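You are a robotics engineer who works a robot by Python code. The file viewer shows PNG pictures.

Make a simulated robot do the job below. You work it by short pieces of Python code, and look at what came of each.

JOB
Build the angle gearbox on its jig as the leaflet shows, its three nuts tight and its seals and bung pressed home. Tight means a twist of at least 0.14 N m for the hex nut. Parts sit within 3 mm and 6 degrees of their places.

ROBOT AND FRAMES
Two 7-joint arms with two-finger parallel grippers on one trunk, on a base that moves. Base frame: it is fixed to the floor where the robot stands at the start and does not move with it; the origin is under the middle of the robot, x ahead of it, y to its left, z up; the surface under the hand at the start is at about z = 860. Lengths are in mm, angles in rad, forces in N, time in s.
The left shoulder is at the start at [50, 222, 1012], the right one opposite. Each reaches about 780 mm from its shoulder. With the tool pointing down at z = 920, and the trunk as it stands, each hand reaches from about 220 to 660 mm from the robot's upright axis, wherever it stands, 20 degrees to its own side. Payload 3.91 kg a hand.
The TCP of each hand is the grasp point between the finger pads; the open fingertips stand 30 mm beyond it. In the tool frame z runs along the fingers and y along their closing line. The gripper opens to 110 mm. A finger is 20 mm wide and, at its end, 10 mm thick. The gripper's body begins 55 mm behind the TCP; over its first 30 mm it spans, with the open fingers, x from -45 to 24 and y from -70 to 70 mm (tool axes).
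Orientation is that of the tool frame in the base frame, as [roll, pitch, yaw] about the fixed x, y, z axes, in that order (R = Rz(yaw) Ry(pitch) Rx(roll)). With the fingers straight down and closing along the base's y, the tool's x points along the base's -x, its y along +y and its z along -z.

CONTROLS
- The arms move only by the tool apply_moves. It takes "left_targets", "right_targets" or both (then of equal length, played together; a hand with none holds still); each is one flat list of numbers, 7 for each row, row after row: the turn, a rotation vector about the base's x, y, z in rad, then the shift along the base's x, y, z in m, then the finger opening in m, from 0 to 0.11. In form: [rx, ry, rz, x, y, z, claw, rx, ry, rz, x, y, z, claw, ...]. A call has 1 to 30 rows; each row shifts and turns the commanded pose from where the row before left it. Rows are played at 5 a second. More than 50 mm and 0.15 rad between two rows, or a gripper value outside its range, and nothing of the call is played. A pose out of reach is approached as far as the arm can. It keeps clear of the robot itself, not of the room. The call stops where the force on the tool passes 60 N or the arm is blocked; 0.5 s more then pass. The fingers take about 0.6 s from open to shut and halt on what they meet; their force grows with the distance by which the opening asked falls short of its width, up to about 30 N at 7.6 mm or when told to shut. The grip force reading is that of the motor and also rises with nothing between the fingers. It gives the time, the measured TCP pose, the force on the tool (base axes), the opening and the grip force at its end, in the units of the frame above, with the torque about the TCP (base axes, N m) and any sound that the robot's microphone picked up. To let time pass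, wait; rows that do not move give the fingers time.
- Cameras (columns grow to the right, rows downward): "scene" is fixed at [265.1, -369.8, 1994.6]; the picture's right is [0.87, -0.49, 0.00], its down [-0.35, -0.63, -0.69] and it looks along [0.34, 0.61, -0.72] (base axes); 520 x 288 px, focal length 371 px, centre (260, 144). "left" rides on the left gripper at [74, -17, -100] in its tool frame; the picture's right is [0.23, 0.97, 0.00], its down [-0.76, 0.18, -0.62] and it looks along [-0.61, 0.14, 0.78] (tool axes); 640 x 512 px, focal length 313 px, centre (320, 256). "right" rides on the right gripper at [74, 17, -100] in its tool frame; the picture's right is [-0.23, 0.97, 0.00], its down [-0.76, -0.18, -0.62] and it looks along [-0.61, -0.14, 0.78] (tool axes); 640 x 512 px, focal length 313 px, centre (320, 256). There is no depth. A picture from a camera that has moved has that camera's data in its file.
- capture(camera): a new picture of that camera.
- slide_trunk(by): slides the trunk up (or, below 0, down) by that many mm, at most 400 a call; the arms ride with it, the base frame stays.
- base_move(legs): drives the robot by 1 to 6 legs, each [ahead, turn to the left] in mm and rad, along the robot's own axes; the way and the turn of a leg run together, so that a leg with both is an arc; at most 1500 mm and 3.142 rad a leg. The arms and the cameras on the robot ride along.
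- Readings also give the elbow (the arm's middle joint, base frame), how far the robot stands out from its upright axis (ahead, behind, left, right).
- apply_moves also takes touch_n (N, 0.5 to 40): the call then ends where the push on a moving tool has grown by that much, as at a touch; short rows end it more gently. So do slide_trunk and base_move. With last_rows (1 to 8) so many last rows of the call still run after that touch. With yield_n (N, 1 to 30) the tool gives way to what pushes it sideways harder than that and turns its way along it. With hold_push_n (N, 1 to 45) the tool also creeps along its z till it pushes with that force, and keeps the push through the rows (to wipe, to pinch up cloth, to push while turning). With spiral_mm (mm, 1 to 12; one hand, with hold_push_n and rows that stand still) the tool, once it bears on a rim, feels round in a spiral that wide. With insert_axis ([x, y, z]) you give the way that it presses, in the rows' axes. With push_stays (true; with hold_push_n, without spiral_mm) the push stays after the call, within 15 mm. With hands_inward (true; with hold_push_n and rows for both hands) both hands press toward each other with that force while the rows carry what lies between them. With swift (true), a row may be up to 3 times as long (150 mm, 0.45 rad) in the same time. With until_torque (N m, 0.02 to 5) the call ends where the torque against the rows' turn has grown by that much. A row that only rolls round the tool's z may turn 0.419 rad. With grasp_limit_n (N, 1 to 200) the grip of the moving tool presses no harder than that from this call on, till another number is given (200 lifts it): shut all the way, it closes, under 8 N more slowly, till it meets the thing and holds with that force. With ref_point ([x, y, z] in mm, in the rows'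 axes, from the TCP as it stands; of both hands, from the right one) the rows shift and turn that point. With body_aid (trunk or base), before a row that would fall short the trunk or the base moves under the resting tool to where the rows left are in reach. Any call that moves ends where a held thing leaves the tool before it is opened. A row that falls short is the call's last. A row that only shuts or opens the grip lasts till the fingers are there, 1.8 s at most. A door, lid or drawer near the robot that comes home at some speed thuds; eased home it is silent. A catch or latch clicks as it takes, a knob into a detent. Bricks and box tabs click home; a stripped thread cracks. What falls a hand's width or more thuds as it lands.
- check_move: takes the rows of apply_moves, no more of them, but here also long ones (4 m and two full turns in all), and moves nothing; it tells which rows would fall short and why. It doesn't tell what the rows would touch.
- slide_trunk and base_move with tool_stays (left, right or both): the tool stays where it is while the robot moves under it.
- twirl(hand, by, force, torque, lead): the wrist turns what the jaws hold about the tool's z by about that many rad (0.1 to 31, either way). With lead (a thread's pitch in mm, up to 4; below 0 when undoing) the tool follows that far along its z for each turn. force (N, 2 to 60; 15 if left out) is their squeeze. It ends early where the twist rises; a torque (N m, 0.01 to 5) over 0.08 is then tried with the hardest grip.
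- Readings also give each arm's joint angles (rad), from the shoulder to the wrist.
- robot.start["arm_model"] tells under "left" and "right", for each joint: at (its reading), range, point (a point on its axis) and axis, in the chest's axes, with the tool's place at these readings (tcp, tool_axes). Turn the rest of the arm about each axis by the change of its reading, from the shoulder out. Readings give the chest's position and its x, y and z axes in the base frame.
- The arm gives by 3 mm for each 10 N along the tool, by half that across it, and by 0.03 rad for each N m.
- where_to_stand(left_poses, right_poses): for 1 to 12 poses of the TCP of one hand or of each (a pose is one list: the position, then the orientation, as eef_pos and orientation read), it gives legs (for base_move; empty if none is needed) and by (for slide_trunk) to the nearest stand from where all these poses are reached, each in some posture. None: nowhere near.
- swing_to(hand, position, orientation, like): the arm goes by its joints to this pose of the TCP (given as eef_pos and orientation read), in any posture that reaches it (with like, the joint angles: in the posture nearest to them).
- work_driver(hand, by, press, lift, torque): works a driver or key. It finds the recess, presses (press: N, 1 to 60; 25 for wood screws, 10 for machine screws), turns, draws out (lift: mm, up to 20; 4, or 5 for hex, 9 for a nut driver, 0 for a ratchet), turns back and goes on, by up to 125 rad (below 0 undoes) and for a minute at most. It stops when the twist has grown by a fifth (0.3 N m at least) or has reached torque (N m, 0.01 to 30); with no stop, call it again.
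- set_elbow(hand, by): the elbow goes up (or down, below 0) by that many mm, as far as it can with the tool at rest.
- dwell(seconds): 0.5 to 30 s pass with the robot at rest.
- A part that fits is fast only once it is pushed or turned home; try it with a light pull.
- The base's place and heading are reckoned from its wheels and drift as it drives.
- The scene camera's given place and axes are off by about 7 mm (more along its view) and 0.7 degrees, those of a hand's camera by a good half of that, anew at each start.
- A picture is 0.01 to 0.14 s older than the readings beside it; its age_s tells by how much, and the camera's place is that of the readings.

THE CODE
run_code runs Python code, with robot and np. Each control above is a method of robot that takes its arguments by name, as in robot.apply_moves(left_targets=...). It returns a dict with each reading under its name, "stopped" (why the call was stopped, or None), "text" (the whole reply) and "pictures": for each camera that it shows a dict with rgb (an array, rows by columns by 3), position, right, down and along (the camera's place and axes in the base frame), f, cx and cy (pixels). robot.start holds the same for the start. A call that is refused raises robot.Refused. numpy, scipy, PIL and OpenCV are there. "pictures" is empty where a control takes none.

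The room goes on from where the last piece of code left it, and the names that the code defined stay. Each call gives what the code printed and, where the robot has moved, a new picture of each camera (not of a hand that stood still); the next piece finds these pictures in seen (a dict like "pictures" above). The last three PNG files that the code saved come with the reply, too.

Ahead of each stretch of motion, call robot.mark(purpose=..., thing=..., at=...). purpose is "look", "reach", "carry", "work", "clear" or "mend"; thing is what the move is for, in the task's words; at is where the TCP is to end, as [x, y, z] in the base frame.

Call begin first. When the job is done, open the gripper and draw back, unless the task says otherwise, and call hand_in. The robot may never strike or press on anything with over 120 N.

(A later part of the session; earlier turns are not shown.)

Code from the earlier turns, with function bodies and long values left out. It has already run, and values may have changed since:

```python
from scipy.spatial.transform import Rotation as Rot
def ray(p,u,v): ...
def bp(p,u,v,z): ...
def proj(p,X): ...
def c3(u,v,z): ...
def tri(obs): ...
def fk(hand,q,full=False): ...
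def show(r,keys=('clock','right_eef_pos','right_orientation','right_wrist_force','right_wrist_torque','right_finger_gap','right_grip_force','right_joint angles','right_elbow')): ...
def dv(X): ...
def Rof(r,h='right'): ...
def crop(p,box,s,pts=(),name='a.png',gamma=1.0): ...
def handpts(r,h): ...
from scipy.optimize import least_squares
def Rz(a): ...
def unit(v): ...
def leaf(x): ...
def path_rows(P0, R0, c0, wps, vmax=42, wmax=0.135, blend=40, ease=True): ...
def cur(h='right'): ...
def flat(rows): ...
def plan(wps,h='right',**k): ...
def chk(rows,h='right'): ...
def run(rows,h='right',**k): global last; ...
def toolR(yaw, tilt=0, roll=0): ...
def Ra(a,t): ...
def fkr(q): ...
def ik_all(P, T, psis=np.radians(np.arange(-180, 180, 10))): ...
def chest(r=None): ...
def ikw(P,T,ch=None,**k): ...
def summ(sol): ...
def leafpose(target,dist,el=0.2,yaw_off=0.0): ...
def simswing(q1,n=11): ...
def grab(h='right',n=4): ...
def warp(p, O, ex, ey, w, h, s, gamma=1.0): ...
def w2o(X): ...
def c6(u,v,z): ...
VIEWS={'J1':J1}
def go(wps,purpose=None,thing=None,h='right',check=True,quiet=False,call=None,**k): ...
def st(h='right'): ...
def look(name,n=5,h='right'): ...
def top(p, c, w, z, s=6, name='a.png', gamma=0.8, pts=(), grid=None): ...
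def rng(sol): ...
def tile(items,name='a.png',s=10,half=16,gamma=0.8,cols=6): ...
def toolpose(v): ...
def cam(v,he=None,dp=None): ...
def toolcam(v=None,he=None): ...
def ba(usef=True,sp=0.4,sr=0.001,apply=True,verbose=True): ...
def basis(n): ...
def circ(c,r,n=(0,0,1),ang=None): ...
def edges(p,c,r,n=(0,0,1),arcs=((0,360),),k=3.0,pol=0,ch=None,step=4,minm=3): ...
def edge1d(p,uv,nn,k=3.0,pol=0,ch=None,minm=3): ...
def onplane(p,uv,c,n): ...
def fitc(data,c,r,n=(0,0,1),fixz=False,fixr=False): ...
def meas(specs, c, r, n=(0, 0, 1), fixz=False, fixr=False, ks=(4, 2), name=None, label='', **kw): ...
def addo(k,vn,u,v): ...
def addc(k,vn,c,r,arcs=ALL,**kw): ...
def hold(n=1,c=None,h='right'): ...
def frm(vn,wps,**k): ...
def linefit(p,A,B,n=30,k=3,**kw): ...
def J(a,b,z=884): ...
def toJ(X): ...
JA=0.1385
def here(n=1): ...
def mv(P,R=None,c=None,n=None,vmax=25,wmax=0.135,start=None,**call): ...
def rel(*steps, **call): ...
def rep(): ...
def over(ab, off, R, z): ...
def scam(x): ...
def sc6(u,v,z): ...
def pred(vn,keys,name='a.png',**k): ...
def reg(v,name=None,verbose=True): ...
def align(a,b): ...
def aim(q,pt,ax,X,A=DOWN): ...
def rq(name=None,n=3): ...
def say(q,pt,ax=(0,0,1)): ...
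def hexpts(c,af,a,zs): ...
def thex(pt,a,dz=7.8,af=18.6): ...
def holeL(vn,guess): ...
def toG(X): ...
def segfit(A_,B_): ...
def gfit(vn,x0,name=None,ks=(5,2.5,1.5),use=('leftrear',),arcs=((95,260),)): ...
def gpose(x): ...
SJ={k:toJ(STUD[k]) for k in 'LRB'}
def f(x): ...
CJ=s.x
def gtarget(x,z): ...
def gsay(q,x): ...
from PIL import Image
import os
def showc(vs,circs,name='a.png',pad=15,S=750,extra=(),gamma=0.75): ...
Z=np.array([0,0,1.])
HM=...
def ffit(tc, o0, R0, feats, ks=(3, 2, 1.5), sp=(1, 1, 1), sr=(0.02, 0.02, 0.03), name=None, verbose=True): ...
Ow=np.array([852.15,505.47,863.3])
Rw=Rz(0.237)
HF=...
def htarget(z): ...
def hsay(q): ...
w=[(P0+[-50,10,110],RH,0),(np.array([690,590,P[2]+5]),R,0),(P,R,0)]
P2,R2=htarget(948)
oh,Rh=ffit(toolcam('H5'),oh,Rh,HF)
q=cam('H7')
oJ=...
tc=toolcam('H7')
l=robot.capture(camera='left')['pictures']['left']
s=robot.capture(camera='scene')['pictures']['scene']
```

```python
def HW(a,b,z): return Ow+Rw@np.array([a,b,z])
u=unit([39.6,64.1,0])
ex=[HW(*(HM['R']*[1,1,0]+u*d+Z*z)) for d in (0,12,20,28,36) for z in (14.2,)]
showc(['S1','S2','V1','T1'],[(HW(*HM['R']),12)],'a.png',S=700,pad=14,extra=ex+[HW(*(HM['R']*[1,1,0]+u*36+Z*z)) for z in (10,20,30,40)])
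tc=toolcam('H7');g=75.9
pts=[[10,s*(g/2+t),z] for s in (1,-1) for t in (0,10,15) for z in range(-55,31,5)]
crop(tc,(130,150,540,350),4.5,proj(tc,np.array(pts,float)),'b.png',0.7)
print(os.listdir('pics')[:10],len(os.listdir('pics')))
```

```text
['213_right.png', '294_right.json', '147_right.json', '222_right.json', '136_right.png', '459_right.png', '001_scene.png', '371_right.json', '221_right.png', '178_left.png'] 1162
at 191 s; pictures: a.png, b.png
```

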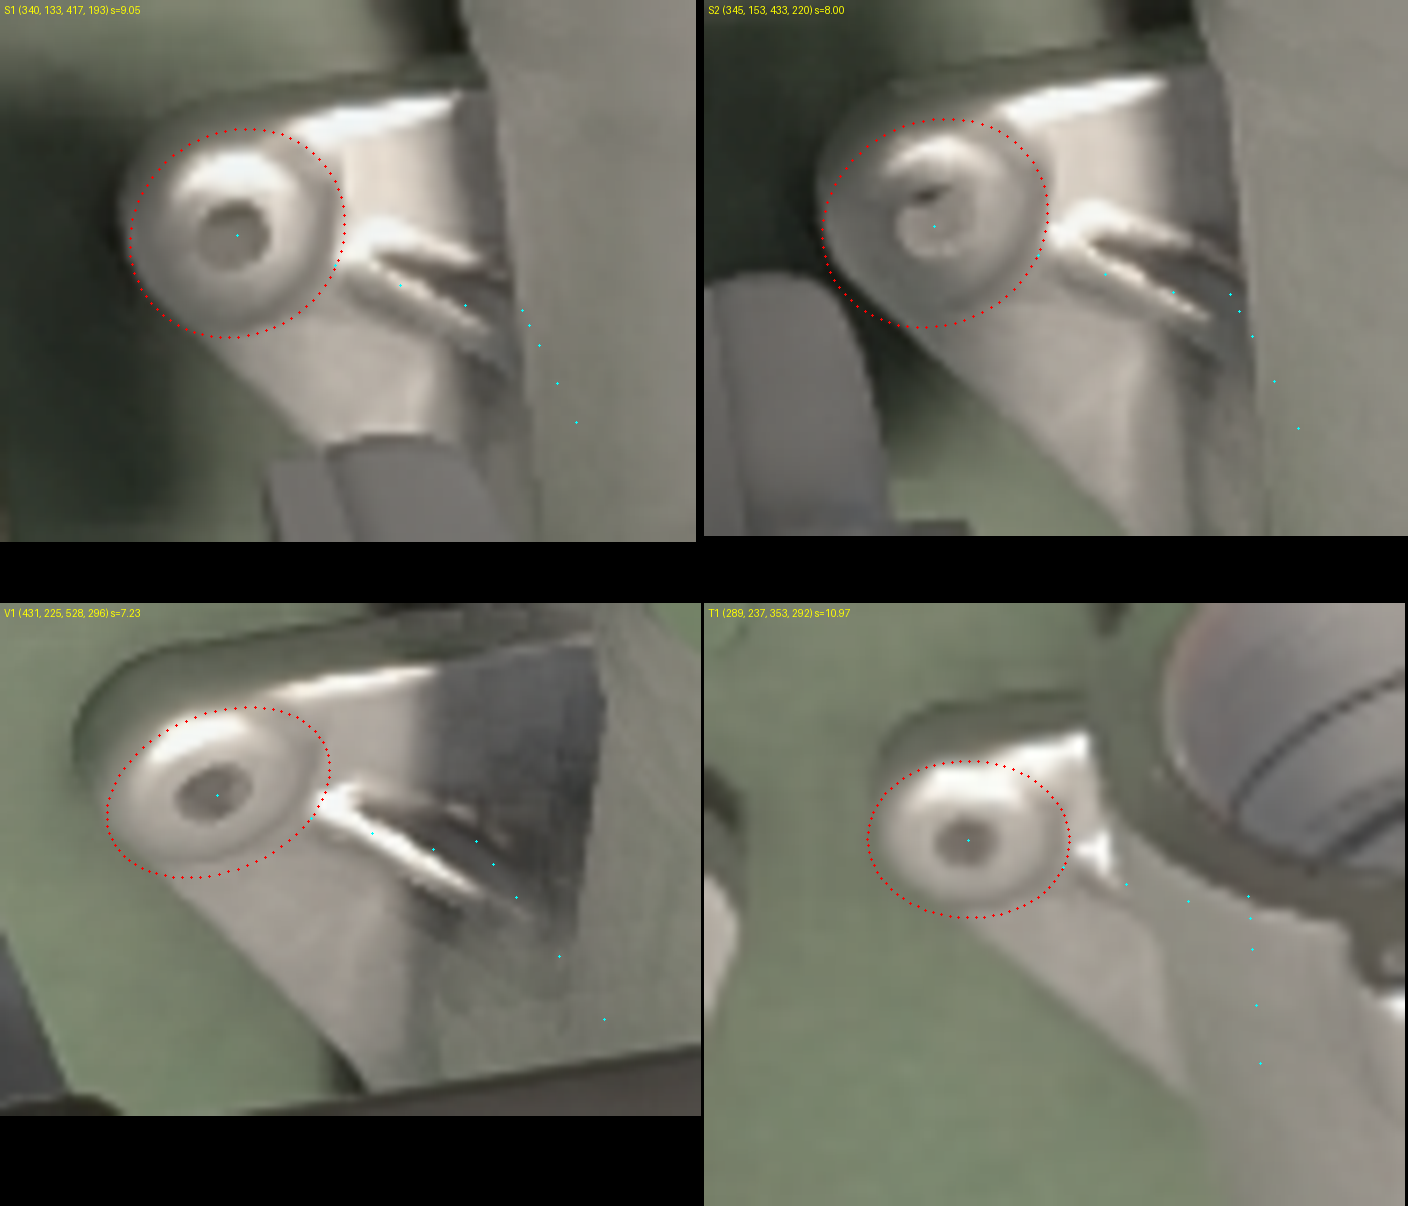

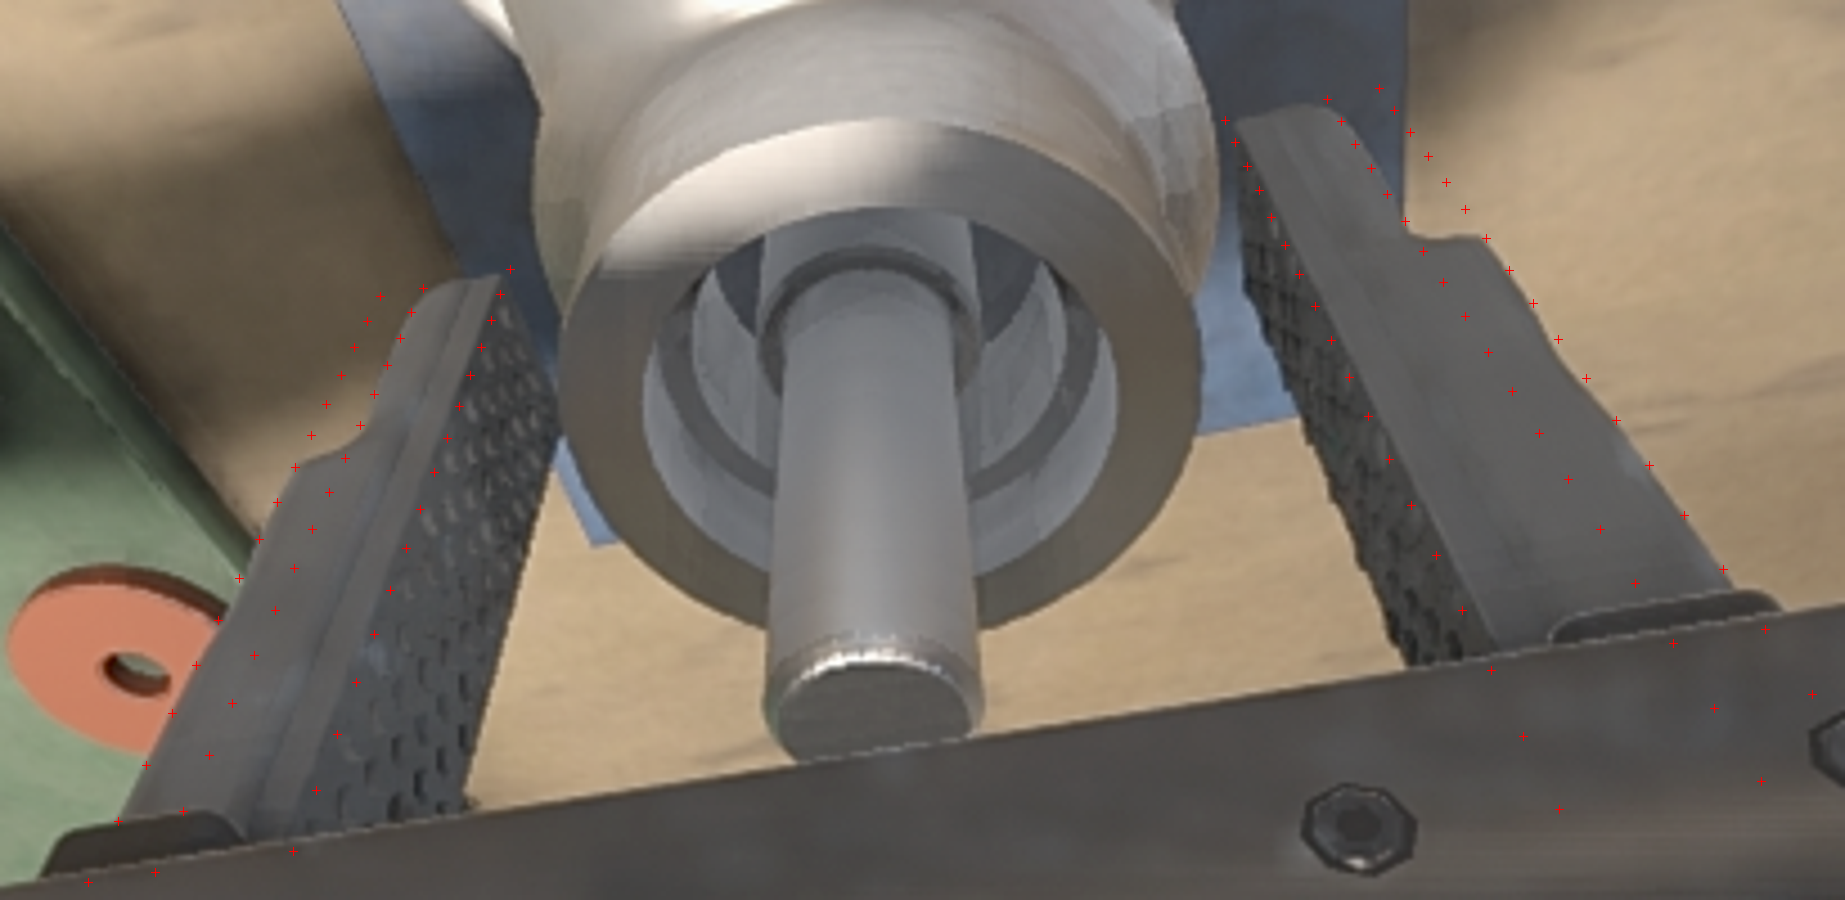

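```python
def boxpts(lo,hi,s=4):
    ax=[np.linspace(a,b,max(2,int(np.ceil((b-a)/s))+1)) for a,b in zip(lo,hi)]
    Pn=np.array(np.meshgrid(*ax,indexing='ij')).reshape(3,-1).T
    m=((np.abs(Pn-lo)<1e-6)|(np.abs(Pn-hi)<1e-6)).any(1);return Pn[m]
def gripts(g):
    d={}
    f=[]
    for s in (1,-1):
        a=np.vstack([boxpts([-10,g/2,5],[10,g/2+10,30],2.5),boxpts([-10,g/2,-50],[10,g/2+15,5],3),boxpts([-16,g/2,-58],[16,g/2+16,-48],4)]);f.append(a*[1,s,1])
    d['fing']=np.vstack(f);d['body']=boxpts([-45,-56,-130],[24,56,-55])
    th=np.linspace(0,2*np.pi,40);d['wrist']=np.array([[48*np.cos(t),48*np.sin(t),z] for t in th for z in range(-270,-129,10)])
    al=unit([-0.61,-0.14,0.78]);ri=unit([-0.23,0.97,0]);dn=np.cross(al,ri)
    d['cam']=np.vstack([np.array([74,17,-100])+boxpts([-26,-26,-30],[26,26,3])@np.array([ri,dn,al]),boxpts([24,-15,-160],[100,40,-125])])
    return d
HZ=897.4
def sdcyl(r,z,R,z0,z1):
    d=np.c_[r-R,np.maximum(z0-z,z-z1)];return np.linalg.norm(np.maximum(d,0),axis=1)+np.minimum(d.max(1),0)
def sdH(X,shaft=True,extra=()):
    # X in the jig frame, relative to the axis
    r=np.hypot(X[:,0],X[:,1]);z=X[:,2];rp=np.hypot(X[:,1],z-951.6)
    ds=[sdcyl(r,z,39.5,HZ,986),sdcyl(r,z,35,HZ,991),sdcyl(r,z,31,HZ,1018.5),sdcyl(rp,X[:,0],39.5,-62,0),sdcyl(rp,X[:,0],42,-82.5,-60),sdcyl(rp,X[:,0],16,0,50)]
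    if shaft: ds.append(sdcyl(r,z,8.6,HZ,1057))
    for an in (90,210,330): ds.append(sdcyl(np.hypot(X[:,1]-45.5*np.cos(np.radians(an)),z-951.6-45.5*np.sin(np.radians(an))),X[:,0],7,-82.5,-58))
    for e in extra: ds.append(e(X))
    return np.min(ds,0)
def clear(P,R,g,detail=False,**k):
    out={}
    for n,pts in gripts(g).items():
        W=P+pts@R.T;X=(W-J(CJ[0],CJ[1],0))@Rz(JA);out[n]=round(float(sdH(X,**k).min()),1)
    return out if detail else min(out.values())
def nutpt(tilt,dz=0.5,nh=6.5,off=5.0):
    # tool point that lies on the nut's axis at its underside: lowest finger corner dz above it and off beside the axis
    R=toolR(0,tilt);sx=1 if tilt>0 else -1
    corner=np.array([10*sx,0,30.]);w=R@corner
    return R.T@(w+np.array([off*sx,0,-dz]))
for k,out in (('L',122),('R',238),('B',0)):
  for tl in (-10,-15,-20,-25,20,25,30):
    t=np.radians(tl);pt=nutpt(t);ok=[]
    for o in range(out-100,out+101,5):
        yaw=JA+np.radians(o if tl<0 else o-180);R=toolR(yaw,t)
        c=min(clear(J(SJ[k][0],SJ[k][1],z)-R@pt,R,20) for z in (913.2,925))
        if c>4: ok.append(o)
    print(k,tl,(ok[0],ok[-1],len(ok)) if ok else None)
```

```text
L -10 (77, 82, 2)
L -15 (67, 87, 5)
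L -20 (57, 127, 10)
L -25 (52, 137, 14)
L 20 (77, 127, 6)
L 25 (72, 137, 10)
L 30 (62, 137, 12)
R -10 (288, 288, 1)
R -15 (293, 293, 1)
R -20 (228, 303, 7)
R -25 (223, 308, 14)
R 20 (228, 283, 7)
R 25 (223, 293, 11)
R 30 (213, 298, 15)
B -10 (-60, 60, 14)
B -15 (-70, 70, 26)
B -20 (-80, 80, 33)
B -25 (-85, 85, 35)
B 20 (-55, 55, 23)
B 25 (-65, 65, 27)
B 30 (-75, 75, 31)
at 191 s; pictures: none, as the robot has not moved
```

```python
for k,rng in (('L',range(45,156,10)),('R',range(205,316,10))):
  for tl in (-25,-30,25,30,35):
    t=np.radians(tl);pt=nutpt(t);s=''
    for o in rng:
        yaw=JA+np.radians(o if tl<0 else o-180);R=toolR(yaw,t)
        cs=[clear(J(SJ[k][0],SJ[k][1],z)-R@pt,R,20,True) for z in (913.2,925)]
        m={n:min(c[n] for c in cs) for n in cs[0]};n=min(m,key=m.get);s+=f' {o}:{m[n]:.0f}{n[0]}'
    print(k,tl,s)
print(robot.start['arm_model']['right'])
```

```text
L -25  45:1b 55:6f 65:7f 75:9f 85:7f 95:4f 105:3f 115:4f 125:5f 135:4f 145:3f 155:1f
L -30  45:4f 55:6f 65:8f 75:10f 85:8f 95:5f 105:3f 115:4f 125:5f 135:4f 145:4f 155:2f
L 25  45:-8b 55:-4b 65:2b 75:9f 85:7f 95:4f 105:3f 115:4f 125:5f 135:4f 145:3f 155:1f
L 30  45:-4b 55:1b 65:8f 75:10f 85:8f 95:5f 105:3f 115:4f 125:5f 135:4f 145:4f 155:2f
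L 35  45:-0b 55:6f 65:8f 75:10f 85:8f 95:5f 105:3f 115:4f 125:5f 135:5f 145:4f 155:3f
R -25  205:1f 215:3f 225:5f 235:5f 245:4f 255:3f 265:4f 275:7f 285:10c 295:8f 305:6f 315:2b
R -30  205:3f 215:4f 225:5f 235:5f 245:4f 255:3f 265:5f 275:8f 285:10f 295:8f 305:6f 315:5f
R 25  205:1f 215:3f 225:5f 235:5f 245:4f 255:3f 265:4f 275:7f 285:10f 295:2b 305:-4b 315:-8b
R 30  205:3f 215:4f 225:5f 235:5f 245:4f 255:3f 265:5f 275:8f 285:10f 295:8f 305:2b 315:-4b
R 35  205:4f 215:4f 225:5f 235:5f 245:4f 255:3f 265:5f 275:8f 285:11f 295:8f 305:6f 315:0b
{'at': [2.03383, -0.0576, -1.34565, 0.85224, 1.81741, -2.00992, 1.01927], 'range': [[-1.15192, 2.96706], [-0.40143, 2.56563], [-2.56563, 2.56563], [0.03491, 2.51327], [-2.86234, 2.86234], [-2.00713, 2.00713], [-3.00197, 3.00197]], 'point': [[50.0, -157.8, 0.0], [50.0, -222.2, 0.0], [129.7, -217.1, 39.8], [312.8, -185.7, 136.2], [372.0, -126.6, 179.8], [465.1, 24.3, 263.0], [465.1, 24.3, 208.0]], 'axis': [[0.0, -1.0, 0.0], [0.4466, 0.0, -0.8947], [0.8932, 0.0575, 0.4459], [-0.4239, -0.2229, 0.8779], [0.4752, 0.7704, 0.425], [0.8512, -0.5248, -0.0003], [-0.0004, 0.0, -1.0]], 'slides': [False, False, False, False, False, False, False], 'tcp': [465.0, 24.3, 73.0], 'tool_axes': [[-1.0, 0.0009, 0.0004], [0.0009, 1.0, 0.0], [-0.0004, 0.0, -1.0]]}
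at 191 s; pictures: none, as the robot has not moved
```

```python
def best(P,R,ch=None):
    sol=[s for s in ikw(P,R,ch) if s[1]==0 or True]
    d={}
    for s in sol:
        if 20<=s[0]<=140: d.setdefault((s[1],s[2]),[]).append(s)
    return {k:(max(v,key=lambda s:s[4])[0],round(max(s[4] for s in v),2),max(v,key=lambda s:s[4])[3].round(2).tolist()) for k,v in d.items()}
for k,tl,os_ in (('L',-25,(50,80,110)),('L',-30,(48,78,108)),('L',30,(62,92,122)),('R',32,(245,275,305)),('R',-28,(225,255,285)),('B',-20,(-60,-30,0,30,60)),('B',-15,(-60,0,60)),('B',25,(-60,0,60))):
    t=np.radians(tl);pt=nutpt(t);print(k,tl)
    for o in os_:
        R=toolR(JA+np.radians(o if tl<0 else o-180),t);print('   ',o,best(J(SJ[k][0],SJ[k][1],915)-R@pt,R))
```

```text
L -25
    50 {(0, 0): (120, np.float64(0.41), [1.59, 0.27, -2.13, 0.79, 2.19, -1.59, 0.46]), (0, 1): (110, np.float64(0.35), [1.53, 0.3, -1.95, 0.79, -1.11, 1.65, -2.65])}
    80 {(0, 0): (120, np.float64(0.38), [1.6, 0.2, -2.13, 0.83, 2.02, -1.63, 0.07])}
    110 {(0, 0): (120, np.float64(0.43), [1.64, 0.21, -2.14, 1.04, 1.83, -1.57, -0.24]), (0, 1): (130, np.float64(0.13), [1.71, 0.16, -2.3, 1.04, -1.16, 1.48, 2.87])}
L -30
    48 {(0, 0): (130, np.float64(0.28), [1.56, 0.15, -2.29, 0.55, 2.39, -1.69, 0.35]), (0, 1): (120, np.float64(0.25), [1.52, 0.18, -2.11, 0.55, -0.91, 1.73, -2.76])}
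    78 {(0, 0): (130, np.float64(0.27), [1.57, 0.07, -2.29, 0.61, 2.18, -1.71, -0.02])}
    108 {(0, 0): (120, np.float64(0.34), [1.6, 0.14, -2.13, 0.9, 1.82, -1.67, -0.26]), (0, 1): (130, np.float64(0.15), [1.66, 0.09, -2.3, 0.9, -1.16, 1.6, 2.85])}
L 30
    62 {(0, 0): (90, np.float64(0.09), [1.38, 0.16, -1.59, 0.53, 1.64, -1.9, -2.91]), (0, 1): (130, np.float64(0.28), [1.55, 0.1, -2.29, 0.53, -0.85, 1.73, 0.16])}
    92 {(0, 1): (120, np.float64(0.29), [1.56, 0.11, -2.13, 0.73, -1.21, 1.72, -0.13]), (0, 0): (140, np.float64(0.05), [1.65, 0.03, -2.46, 0.73, 2.25, -1.61, 2.95])}
    122 {(0, 0): (130, np.float64(0.25), [1.7, 0.12, -2.3, 1.05, 1.87, -1.53, 2.75]), (0, 1): (120, np.float64(0.39), [1.63, 0.17, -2.14, 1.05, -1.42, 1.61, -0.37])}
R 32
    245 {(0, 0): (20, np.float64(0.21), [-0.03, 0.32, 0.09, 2.3, 0.42, -1.7, -0.01]), (0, 1): (50, np.float64(0.21), [-0.01, 0.79, -0.15, 2.3, -2.51, 1.46, -2.74]), (1, 0): (130, np.float64(0.21), [-0.92, 2.18, 0.28, 2.3, 0.51, -0.64, 1.63]), (1, 1): (130, np.float64(0.21), [-0.92, 2.18, 0.28, 2.3, -2.63, 0.64, -1.51])}
    275 {(0, 0): (40, np.float64(0.36), [-0.01, 0.64, 0.08, 2.15, 0.96, -1.54, -0.36]), (0, 1): (30, np.float64(0.31), [0.01, 0.49, 0.16, 2.15, -2.26, 1.67, 2.69]), (1, 0): (130, np.float64(0.33), [-0.82, 2.09, 0.18, 2.15, 1.17, -0.26, 0.44]), (1, 1): (140, np.float64(0.32), [-0.79, 2.24, 0.07, 2.15, -2.34, 0.12, -2.24])}
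    305 {(0, 0): (60, np.float64(0.59), [0.19, 0.96, -0.2, 1.93, 1.42, -1.42, -0.82]), (0, 1): (60, np.float64(0.59), [0.19, 0.96, -0.2, 1.93, -1.72, 1.42, 2.32]), (1, 0): (130, np.float64(0.24), [-0.91, 2.11, 0.29, 1.93, 2.43, -0.47, -1.24]), (1, 1): (140, np.float64(0.29), [-0.86, 2.24, 0.14, 1.93, -0.33, 0.39, 1.6])}
R -28
    225 {(0, 0): (40, np.float64(0.22), [0.12, 0.63, -0.25, 2.29, 0.4, -1.74, -2.45]), (0, 1): (60, np.float64(0.22), [0.28, 0.92, -0.52, 2.29, -2.58, 1.59, 0.98]), (1, 0): (130, np.float64(0.15), [-1.0, 2.31, 0.42, 2.29, 0.73, -0.86, -1.23]), (1, 1): (130, np.float64(0.15), [-1.0, 2.31, 0.42, 2.29, -2.41, 0.86, 1.91])}
    255 {(0, 0): (70, np.float64(0.28), [0.19, 1.09, -0.41, 2.24, 0.89, -1.26, -2.73]), (0, 1): (30, np.float64(0.28), [0.03, 0.49, 0.04, 2.24, -2.51, 1.71, -0.04]), (1, 0): (130, np.float64(0.28), [-0.88, 2.17, 0.27, 2.24, 0.79, -0.51, -1.92]), (1, 1): (130, np.float64(0.28), [-0.88, 2.17, 0.27, 2.24, -2.35, 0.51, 1.22])}
    285 {(0, 0): (40, np.float64(0.36), [0.09, 0.66, 0.03, 2.08, 1.03, -1.65, 2.64]), (0, 1): (50, np.float64(0.43), [0.1, 0.81, -0.07, 2.08, -2.03, 1.51, -0.43]), (1, 0): (140, np.float64(0.25), [-0.8, 2.27, 0.11, 2.08, 1.98, -0.18, 2.75]), (1, 1): (130, np.float64(0.3), [-0.85, 2.12, 0.24, 2.08, -1.41, 0.33, -0.22])}
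B -20
    -60 {(0, 0): (100, np.float64(0.81), [1.47, 0.97, -1.75, 1.29, 1.88, -1.09, 2.19]), (0, 1): (100, np.float64(0.82), [1.47, 0.97, -1.75, 1.29, -1.26, 1.09, -0.95])}
    -30 {(0, 0): (100, np.float64(0.7), [1.46, 0.84, -1.73, 1.04, 1.99, -1.31, 1.57]), (0, 1): (100, np.float64(0.7), [1.46, 0.84, -1.73, 1.04, -1.15, 1.31, -1.57])}
    0 {(0, 0): (110, np.float64(0.54), [1.53, 0.66, -1.93, 0.8, 2.13, -1.46, 0.98]), (0, 1): (110, np.float64(0.54), [1.53, 0.66, -1.93, 0.8, -1.01, 1.46, -2.16])}
    30 {(0, 0): (120, np.float64(0.44), [1.56, 0.49, -2.11, 0.62, 2.18, -1.57, 0.44]), (0, 1): (100, np.float64(0.34), [1.45, 0.53, -1.72, 0.62, -1.29, 1.67, -2.66])}
    60 {(0, 0): (120, np.float64(0.41), [1.57, 0.44, -2.12, 0.65, 2.03, -1.6, 0.02])}
B -15
    -60 {(0, 0): (100, np.float64(0.74), [1.49, 0.93, -1.76, 1.29, 1.8, -1.14, 2.27]), (0, 1): (100, np.float64(0.81), [1.49, 0.93, -1.76, 1.29, -1.34, 1.14, -0.88])}
    0 {(0, 0): (110, np.float64(0.61), [1.57, 0.7, -1.96, 0.94, 2.05, -1.38, 1.07]), (0, 1): (110, np.float64(0.61), [1.57, 0.7, -1.96, 0.94, -1.09, 1.38, -2.07])}
    60 {(0, 0): (110, np.float64(0.47), [1.56, 0.57, -1.95, 0.85, 1.86, -1.54, 0.13]), (0, 1): (90, np.float64(0.01), [1.39, 0.59, -1.54, 0.85, -1.6, 1.68, -2.99])}
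B 25
    -60 {(0, 0): (90, np.float64(0.86), [1.26, 1.0, -1.43, 1.29, 1.81, -1.15, -0.99]), (0, 1): (90, np.float64(0.85), [1.26, 1.0, -1.43, 1.29, -1.33, 1.15, 2.15])}
    0 {(0, 0): (120, np.float64(0.46), [1.54, 0.57, -2.1, 0.61, 2.36, -1.53, -2.3]), (0, 1): (120, np.float64(0.46), [1.54, 0.57, -2.1, 0.61, -0.78, 1.53, 0.84])}
    60 {(0, 0): (30, np.float64(0.08), [1.29, 0.21, -0.48, 0.24, 0.42, -1.93, 2.92]), (0, 1): (110, np.float64(0.21), [1.43, 0.27, -1.9, 0.24, -1.31, 1.79, -0.15])}
at 191 s; pictures: none, as the robot has not moved
```

```python
W1=np.array([690.8,310.2,873.2])
Rw1=toolR(0.2,np.radians(-20));pw=np.array([-3,0,26.])
P0,R0=cur()
G=W1-Z*0.8-Rw1@pw
w=[(P0+[0,0,90],R0,70),(P0+[45,-120,95],None,50),(G+[0,25,85],Rw1,26),(G+[0,0,28],Rw1,26)]
go(w,'reach','first washer')
look('W1')
showc(['W1'],[(W1,8),(W1,4.2)],'a.png',S=1200,pad=70)
```

```text
16 rows: every row is in reach
stop: None t 194.6 P [695.5, 309.2, 925.3] z [-0.331 -0.069 -0.941] y [-0.195  0.981 -0.003] F [-0.3, -0.1, 0.7] T [-0.01, -0.01, -0.02] gap 26.6 gf 0.1 
   q [1.763, 1.855, -2.107, 1.485, 1.712, -1.522, 0.489] elb [541.9, 160.5, 1205.1] chest z 1226.7
   > right joints allow a turn about the tool's z of: [2.443, -3.491]
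at 195 s; pictures: scene, right, a.png
```

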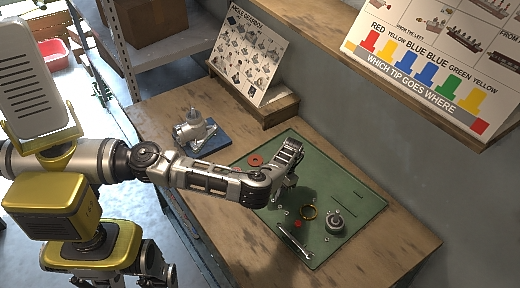

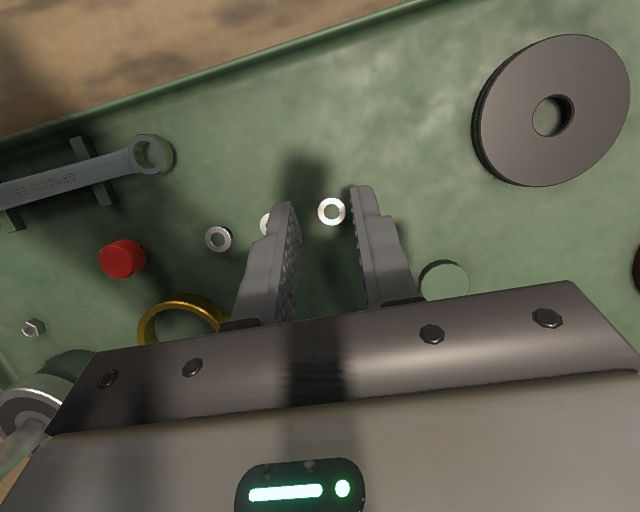

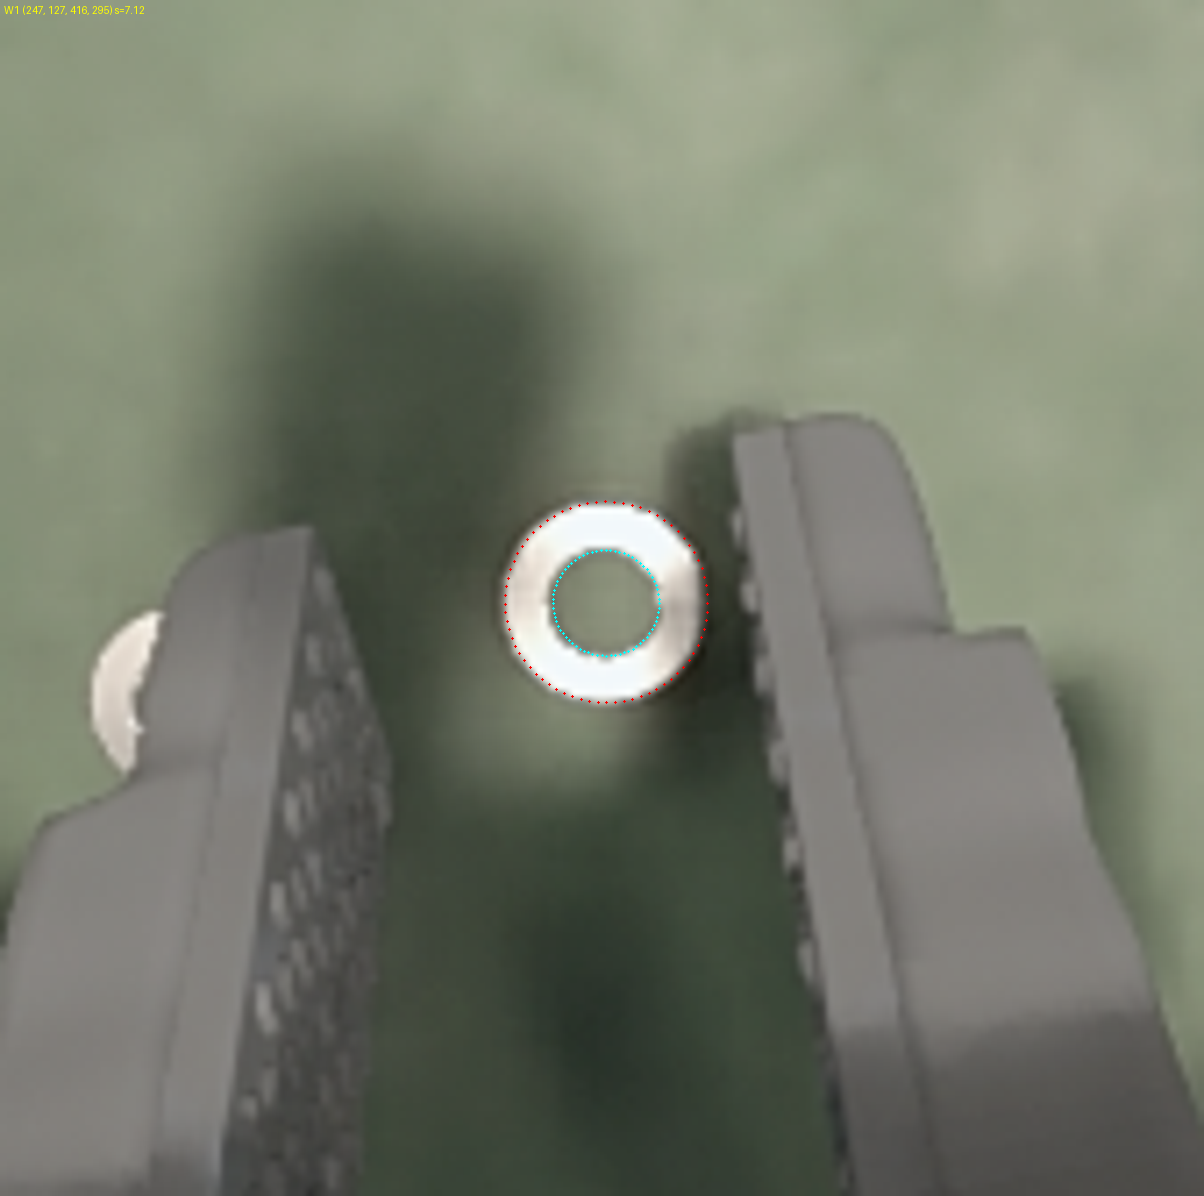

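```python
W1,_=meas([('W1',((0,360),))],W1,8,fixz=True,ks=(2,1.5),label='w1',pol=-1)
W3,_=meas([('W1',((0,360),))],np.array([707,242,873.2]),8,fixz=True,ks=(4,2,1.5),label='w3',pol=-1)
W2=(W1+W3)/2
q=cam('W1')
G=W1-Z*0.8-Rw1@pw
q=mv(G,Rw1,22,vmax=14,start=q,touch_n=4)
look('W2');q=cam('W2')
c,_=meas([('W2',((0,360),))],W1,8,fixz=True,ks=(3,1.5),label='w1',pol=-1,name='a.png')
print(q['R'].T@(c-q['P']))
```

```text
w1 c [690.84 309.95 873.2 ] dia 15.77 err 0.1 n 90
w3 c [707.39 241.92 873.2 ] dia 15.99 err 0.11 n 90
  now [697.16 311.01 896.63] J [  90.23 -422.89  896.63] z [-0.332 -0.075 -0.941] F [-0.2, -0.2, -0.4] T [0.0, 0.01, 0.04] gap 21.9 None
w1 c [690.78 309.37 873.2 ] dia 15.8 err 0.1 n 90
[-1.774 -0.161 24.274]
at 196 s; pictures: scene, right, a.png
```

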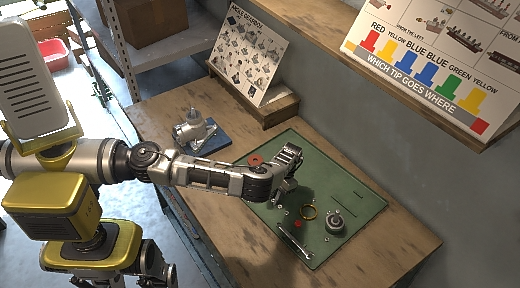

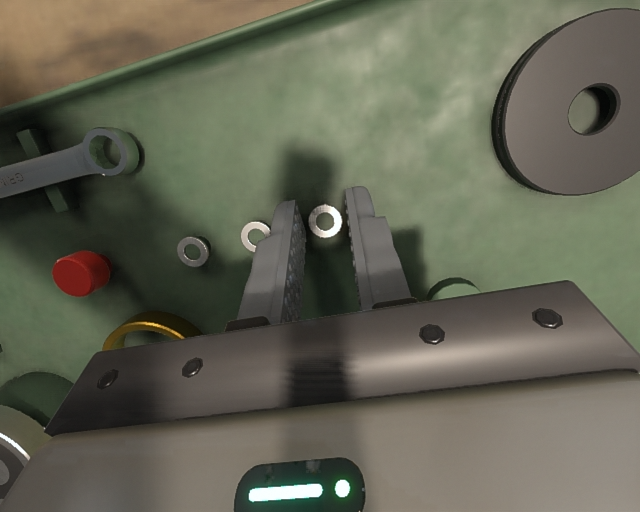

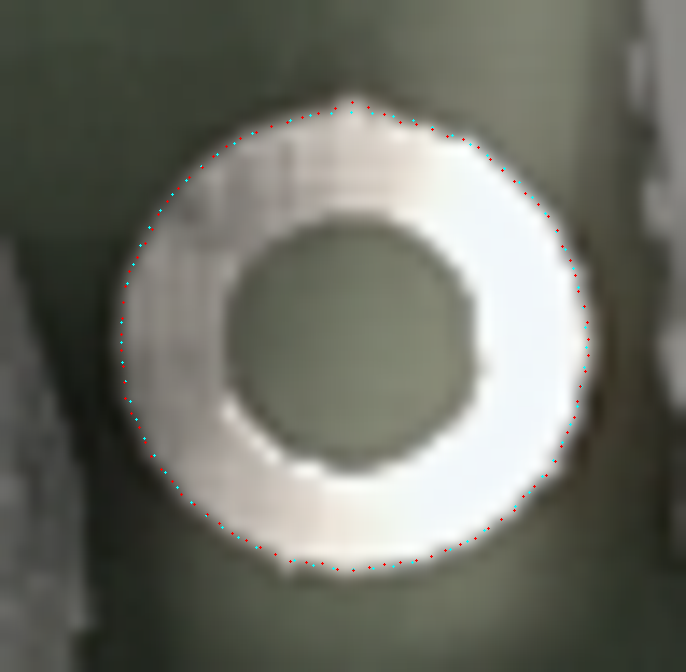

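```python
q=rel((0,0,0,0),(0,0,0,0),grasp_limit_n=12)
look('W3');q=cam('W3')
cw,_=meas([('W3',((0,360),))],W1,4.2,fixz=True,ks=(3,1.5),label='w1 hole',pol=1)
ow=q['R'].T@(cw-q['P']);nw=q['R'].T@Z;print(ow)
robot.mark(purpose='carry',thing='first washer onto the rear stud',at=[float(x) for x in J(SJ['B'][0],SJ['B'][1],940)])
q=rel((0,0,6),(0,2,14),(0,3,10))
look('W4')
def wsee(v,ow,nw,name=None):
    tc=toolcam(v);c=ow.copy()
    for k in (3,1.5):
        e=edges(tc,c,4.2,nw,k=k,pol=0,step=8,minm=1.5);W=onplane(tc,e,ow,nw)
        s=least_squares(lambda x:np.linalg.norm(W-ow-x[0]*basis(nw)[0]-x[1]*basis(nw)[1],axis=1)-x[2],[0,0,4.2],loss='soft_l1',f_scale=0.1);c=ow+s.x[0]*basis(nw)[0]+s.x[1]*basis(nw)[1]
    print('washer in hand',c.round(2),'hole',round(2*s.x[2],2),'err',np.abs(s.fun).mean().round(2))
    if name: showc([tc],[(c,8,nw),(c,4.2,nw)],name,S=900,pad=20)
    return c
ow=wsee('W4',ow,nw,'a.png')
```

```text
now [697.11 310.91 896.63] J [  90.17 -422.98  896.63] z [-0.332 -0.075 -0.941] F [-0.2, 0.1, 0.4] T [0.01, -0.03, 0.05] gap 15.6 gf 10.5 None
w1 hole c [690.67 309.49 873.2 ] dia 8.87 err 0.11 n 90
[-1.762  0.068 24.277]
  now [696.5  316.12 928.39] J [  90.28 -417.73  928.39] z [-0.331 -0.075 -0.941] F [-0.2, -0.8, 0.0] T [0.01, 0.02, 0.0] gap 15.6 gf 10.6 None
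washer in hand [-1.67  0.02 24.31] hole 8.78 err 0.09
at 198 s; pictures: scene, right, a.png
```

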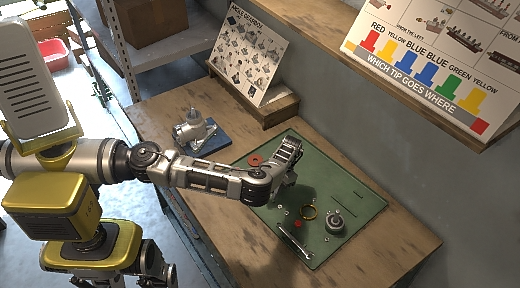

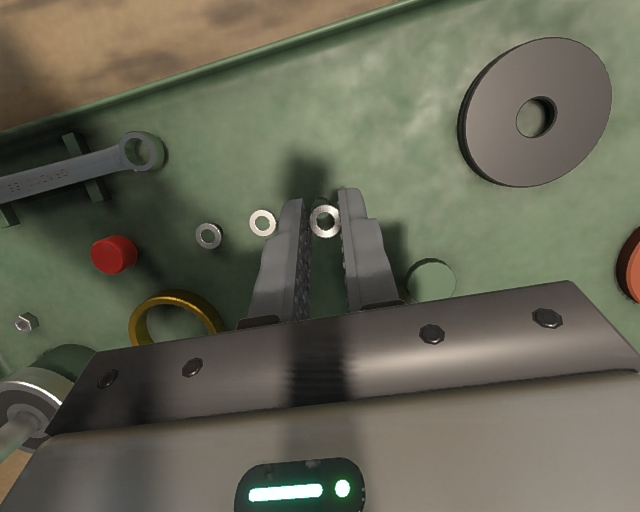

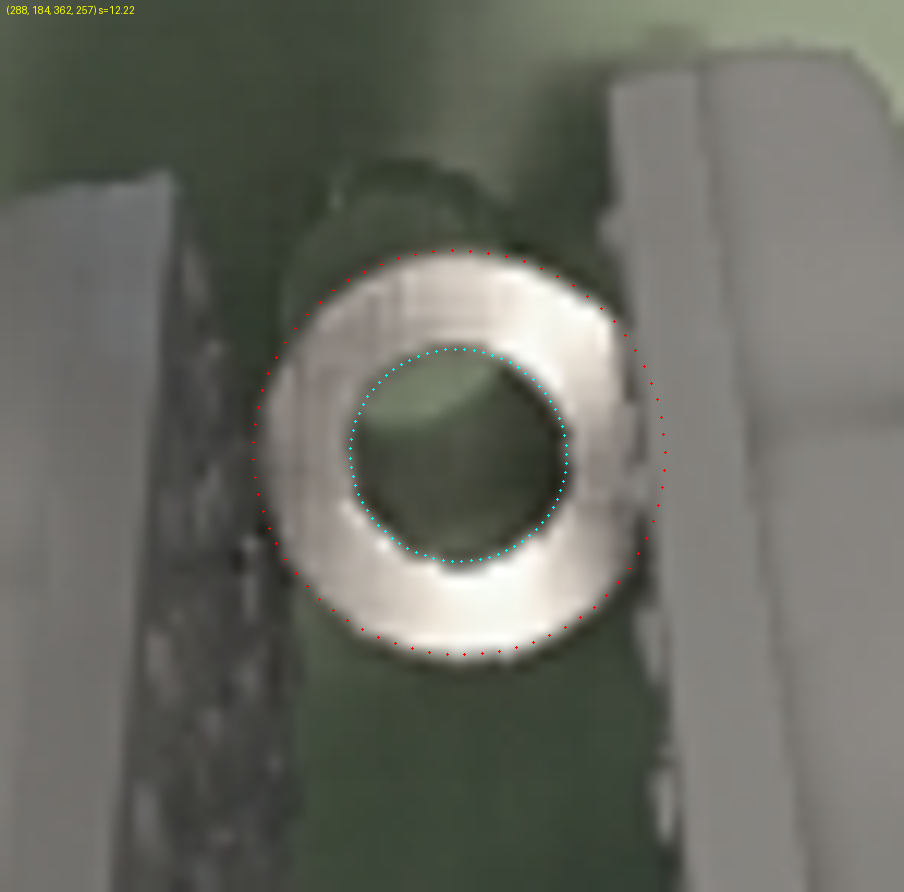

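```python
def poses(rows,P=None,R=None):
    if P is None: P,R=cur()
    out=[]
    for r in rows:
        for f in (0.5,1):
            out.append((P+f*np.array(r[3:6])*1000,Rot.from_rotvec(f*np.array(r[:3])).as_matrix()@R,r[6]*1000))
        P,R=out[-1][:2]
    return out
def pclear(rows,gmin=16,P=None,R=None,**k):
    cs=[clear(p,r,max(g,gmin),True,**k) for p,r,g in poses(rows,P,R)]
    m={n:(min(c[n] for c in cs),int(np.argmin([c[n] for c in cs]))//2) for n in cs[0]};print('clearance',m);return min(v[0] for v in m.values())
def SP(k,z): return J(SJ[k][0],SJ[k][1],z)
P0,R0=cur()
Rb=align(R0@nw,Z)@R0;Rb=Rz(-0.08)@Rb
T=SP('B',925.1+1.6+9)-Rb@ow
w=[(P0+[0,60,50],Rb,0),(T+[20,-70,30],Rb,0),(T+[0,0,18],Rb,0),(T,Rb,0)]
assert pclear(plan(w))>8
go(w,'carry','first washer onto the rear stud')
look('W5');ow=wsee('W5',ow,nw);q=cam('W5')
showc([q],[(q['P']+q['R']@ow,4.4),(SP('B',925.1),3.3),(SP('B',911.6),12)],'a.png',S=1200,pad=20);print(toJ(q['P']+q['R']@ow)-np.r_[SJ['B'][:2],0])
```

```text
clearance {'fing': (24.8, 12), 'body': (59.6, 12), 'wrist': (94.2, 12), 'cam': (24.7, 12)}
13 rows: every row is in reach
stop: None t 201.4 P [644.5, 732.0, 958.6] z [-0.337 -0.046 -0.94 ] y [-0.125  0.992 -0.004] F [0.1, 0.0, 0.2] T [0.01, -0.02, -0.05] gap 15.6 gf 11.0 
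   q [1.545, 0.656, -1.937, 0.798, 2.131, -1.471, 0.993] elb [583.6, 488.3, 1212.8] chest z 1227.0
   > right joints allow a turn about the tool's z of: [2.094, -4.014]
washer in hand [-1.82 -0.08 24.26] hole 8.71 err 0.16
[  0.994   0.743 935.564]
at 201 s; pictures: scene, right, a.png
```

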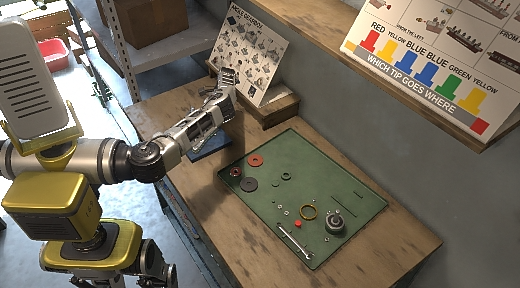

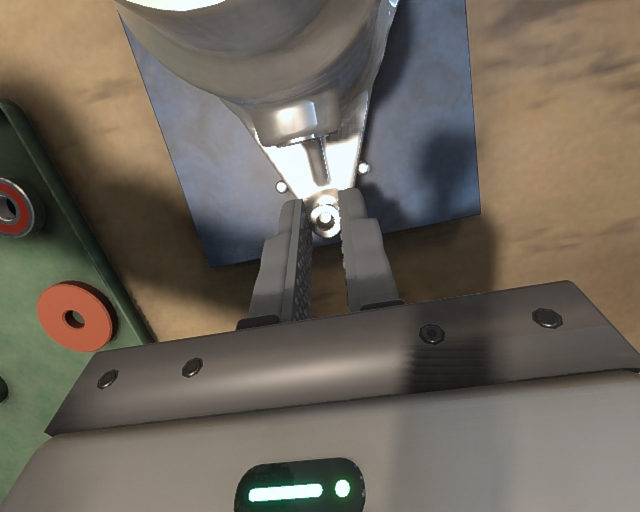

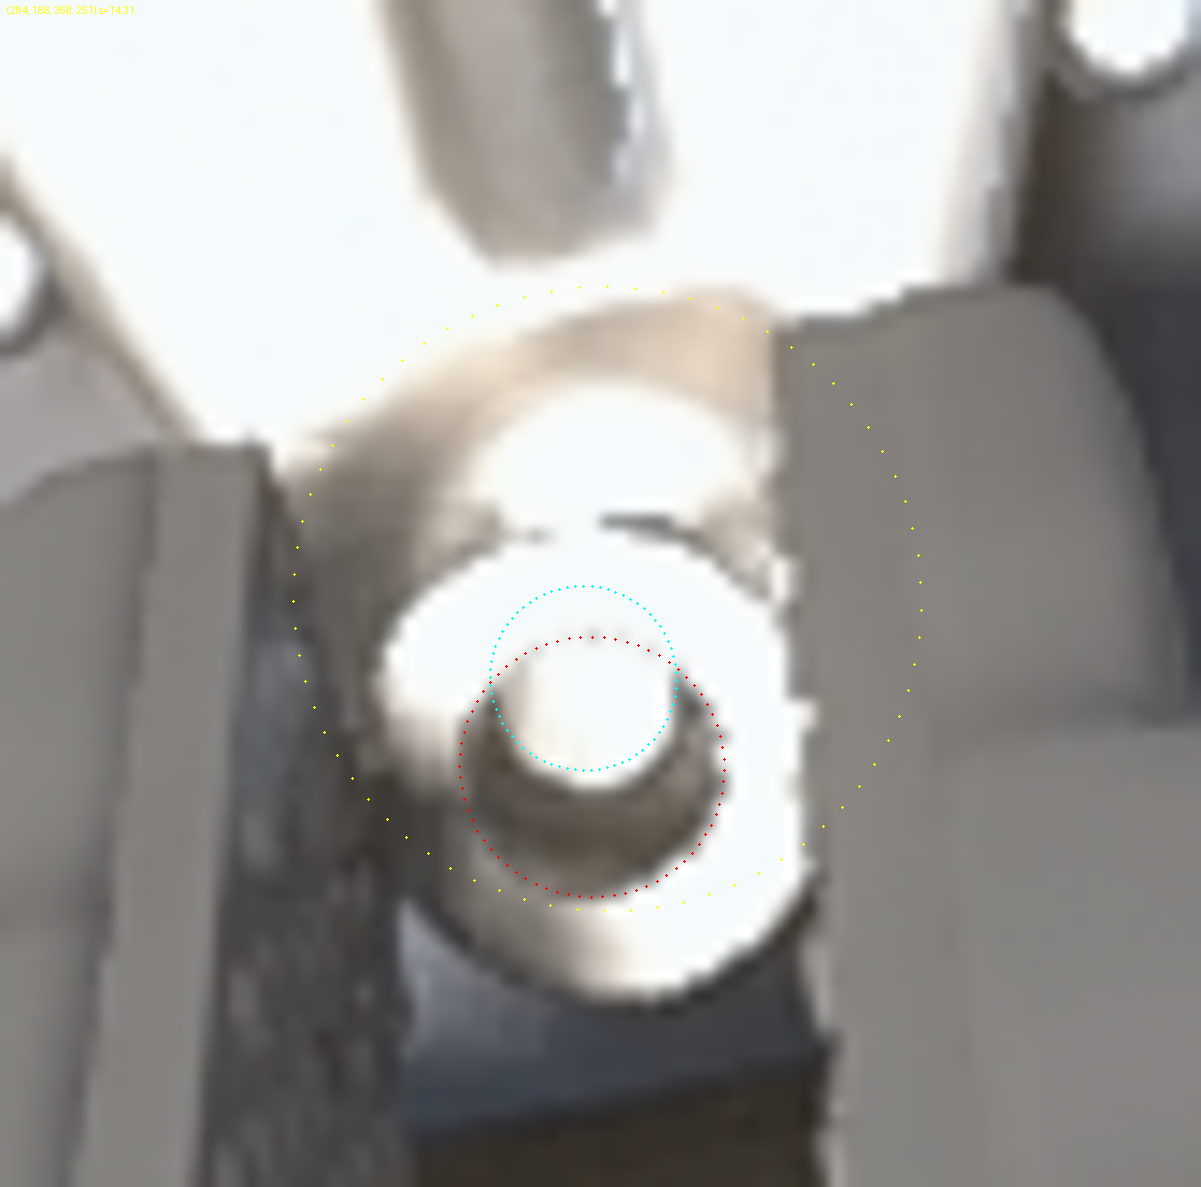

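```python
def dJ(a,b,z): return tuple(Rz(JA)@np.array([a,b,z],float))
q=rel(dJ(-0.4,-0.6,-4),(0,0,-2.8))
look('W6');ow=wsee('W6',ow,nw);q=cam('W6')
showc([q],[(q['P']+q['R']@ow,4.4),(q['P']+q['R']@ow-Z*((q['P']+q['R']@ow)[2]-925.1),3.3)],'a.png',S=1000,pad=15,gamma=1.3);print(toJ(q['P']+q['R']@ow)-np.r_[SJ['B'][:2],0])
```

```text
now [643.   730.14 952.8 ] J [ 94.45  -0.29 952.8 ] z [-0.338 -0.047 -0.94 ] F [0.5, -0.4, -0.5] T [0.01, 0.0, 0.03] gap 15.6 gf 10.4 None
washer in hand [-1.32  0.08 24.44] hole 7.78 err 0.21
[ -1.315  -0.816 929.376]
at 202 s; pictures: scene, right, a.png
```

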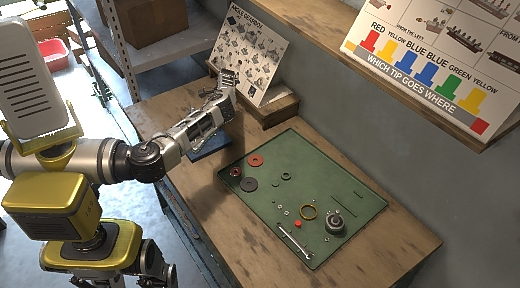

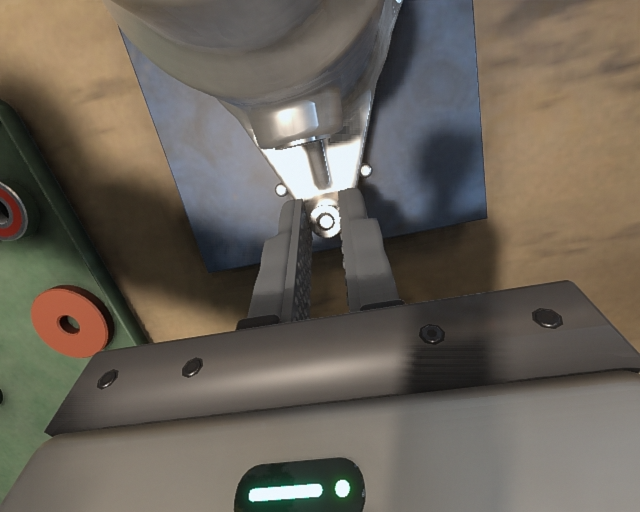

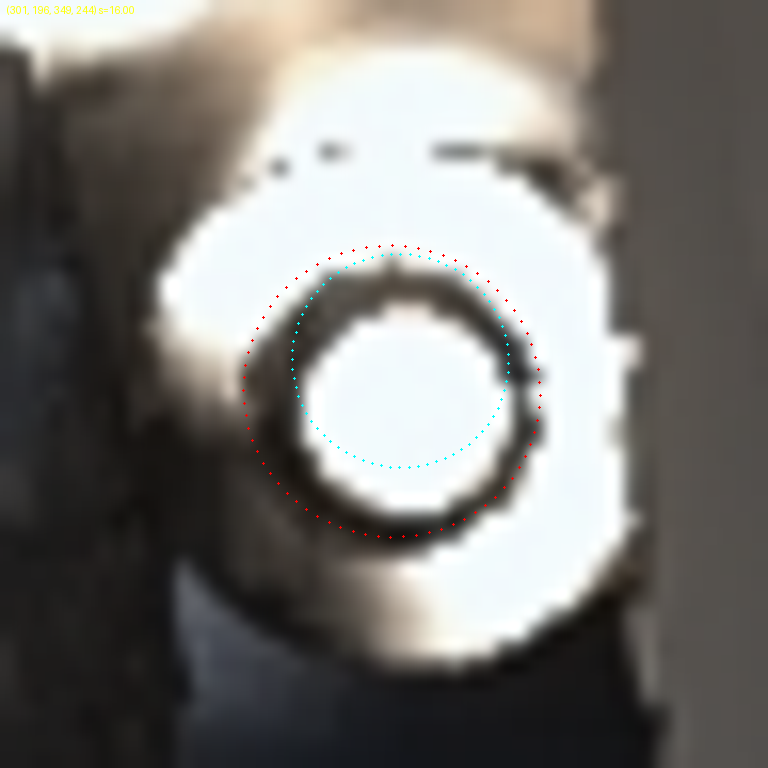

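```python
ow=np.array([-1.74,0.0,24.29])
q=rel(dJ(0.8,0.25,-1),(0,0,-2),(0,0,-2),(0,0,-2.5),(0,0,-2.5),touch_n=2.5)
look('W7');q=cam('W7')
showc([q],[(q['P']+q['R']@ow,4.4),(q['P']+q['R']@ow-Z*((q['P']+q['R']@ow)[2]-925.1),3.3)],'a.png',S=1000,pad=15,gamma=1.3);print(toJ(q['P']+q['R']@ow)-np.r_[SJ['B'][:2],0])
```

```text
now [643.97 731.13 943.92] J [ 95.55   0.55 943.92] z [-0.337 -0.047 -0.941] F [-0.2, -1.0, -0.4] T [-0.02, 0.02, -0.02] gap 15.6 gf 11.0 stopped in row 5 (right hand): the force on the tool changed by as much as was asked; the commanded pose now lies on the row's line, as far along as the tool got
[  0.257  -0.051 920.481]
at 204 s; pictures: scene, right, a.png
```

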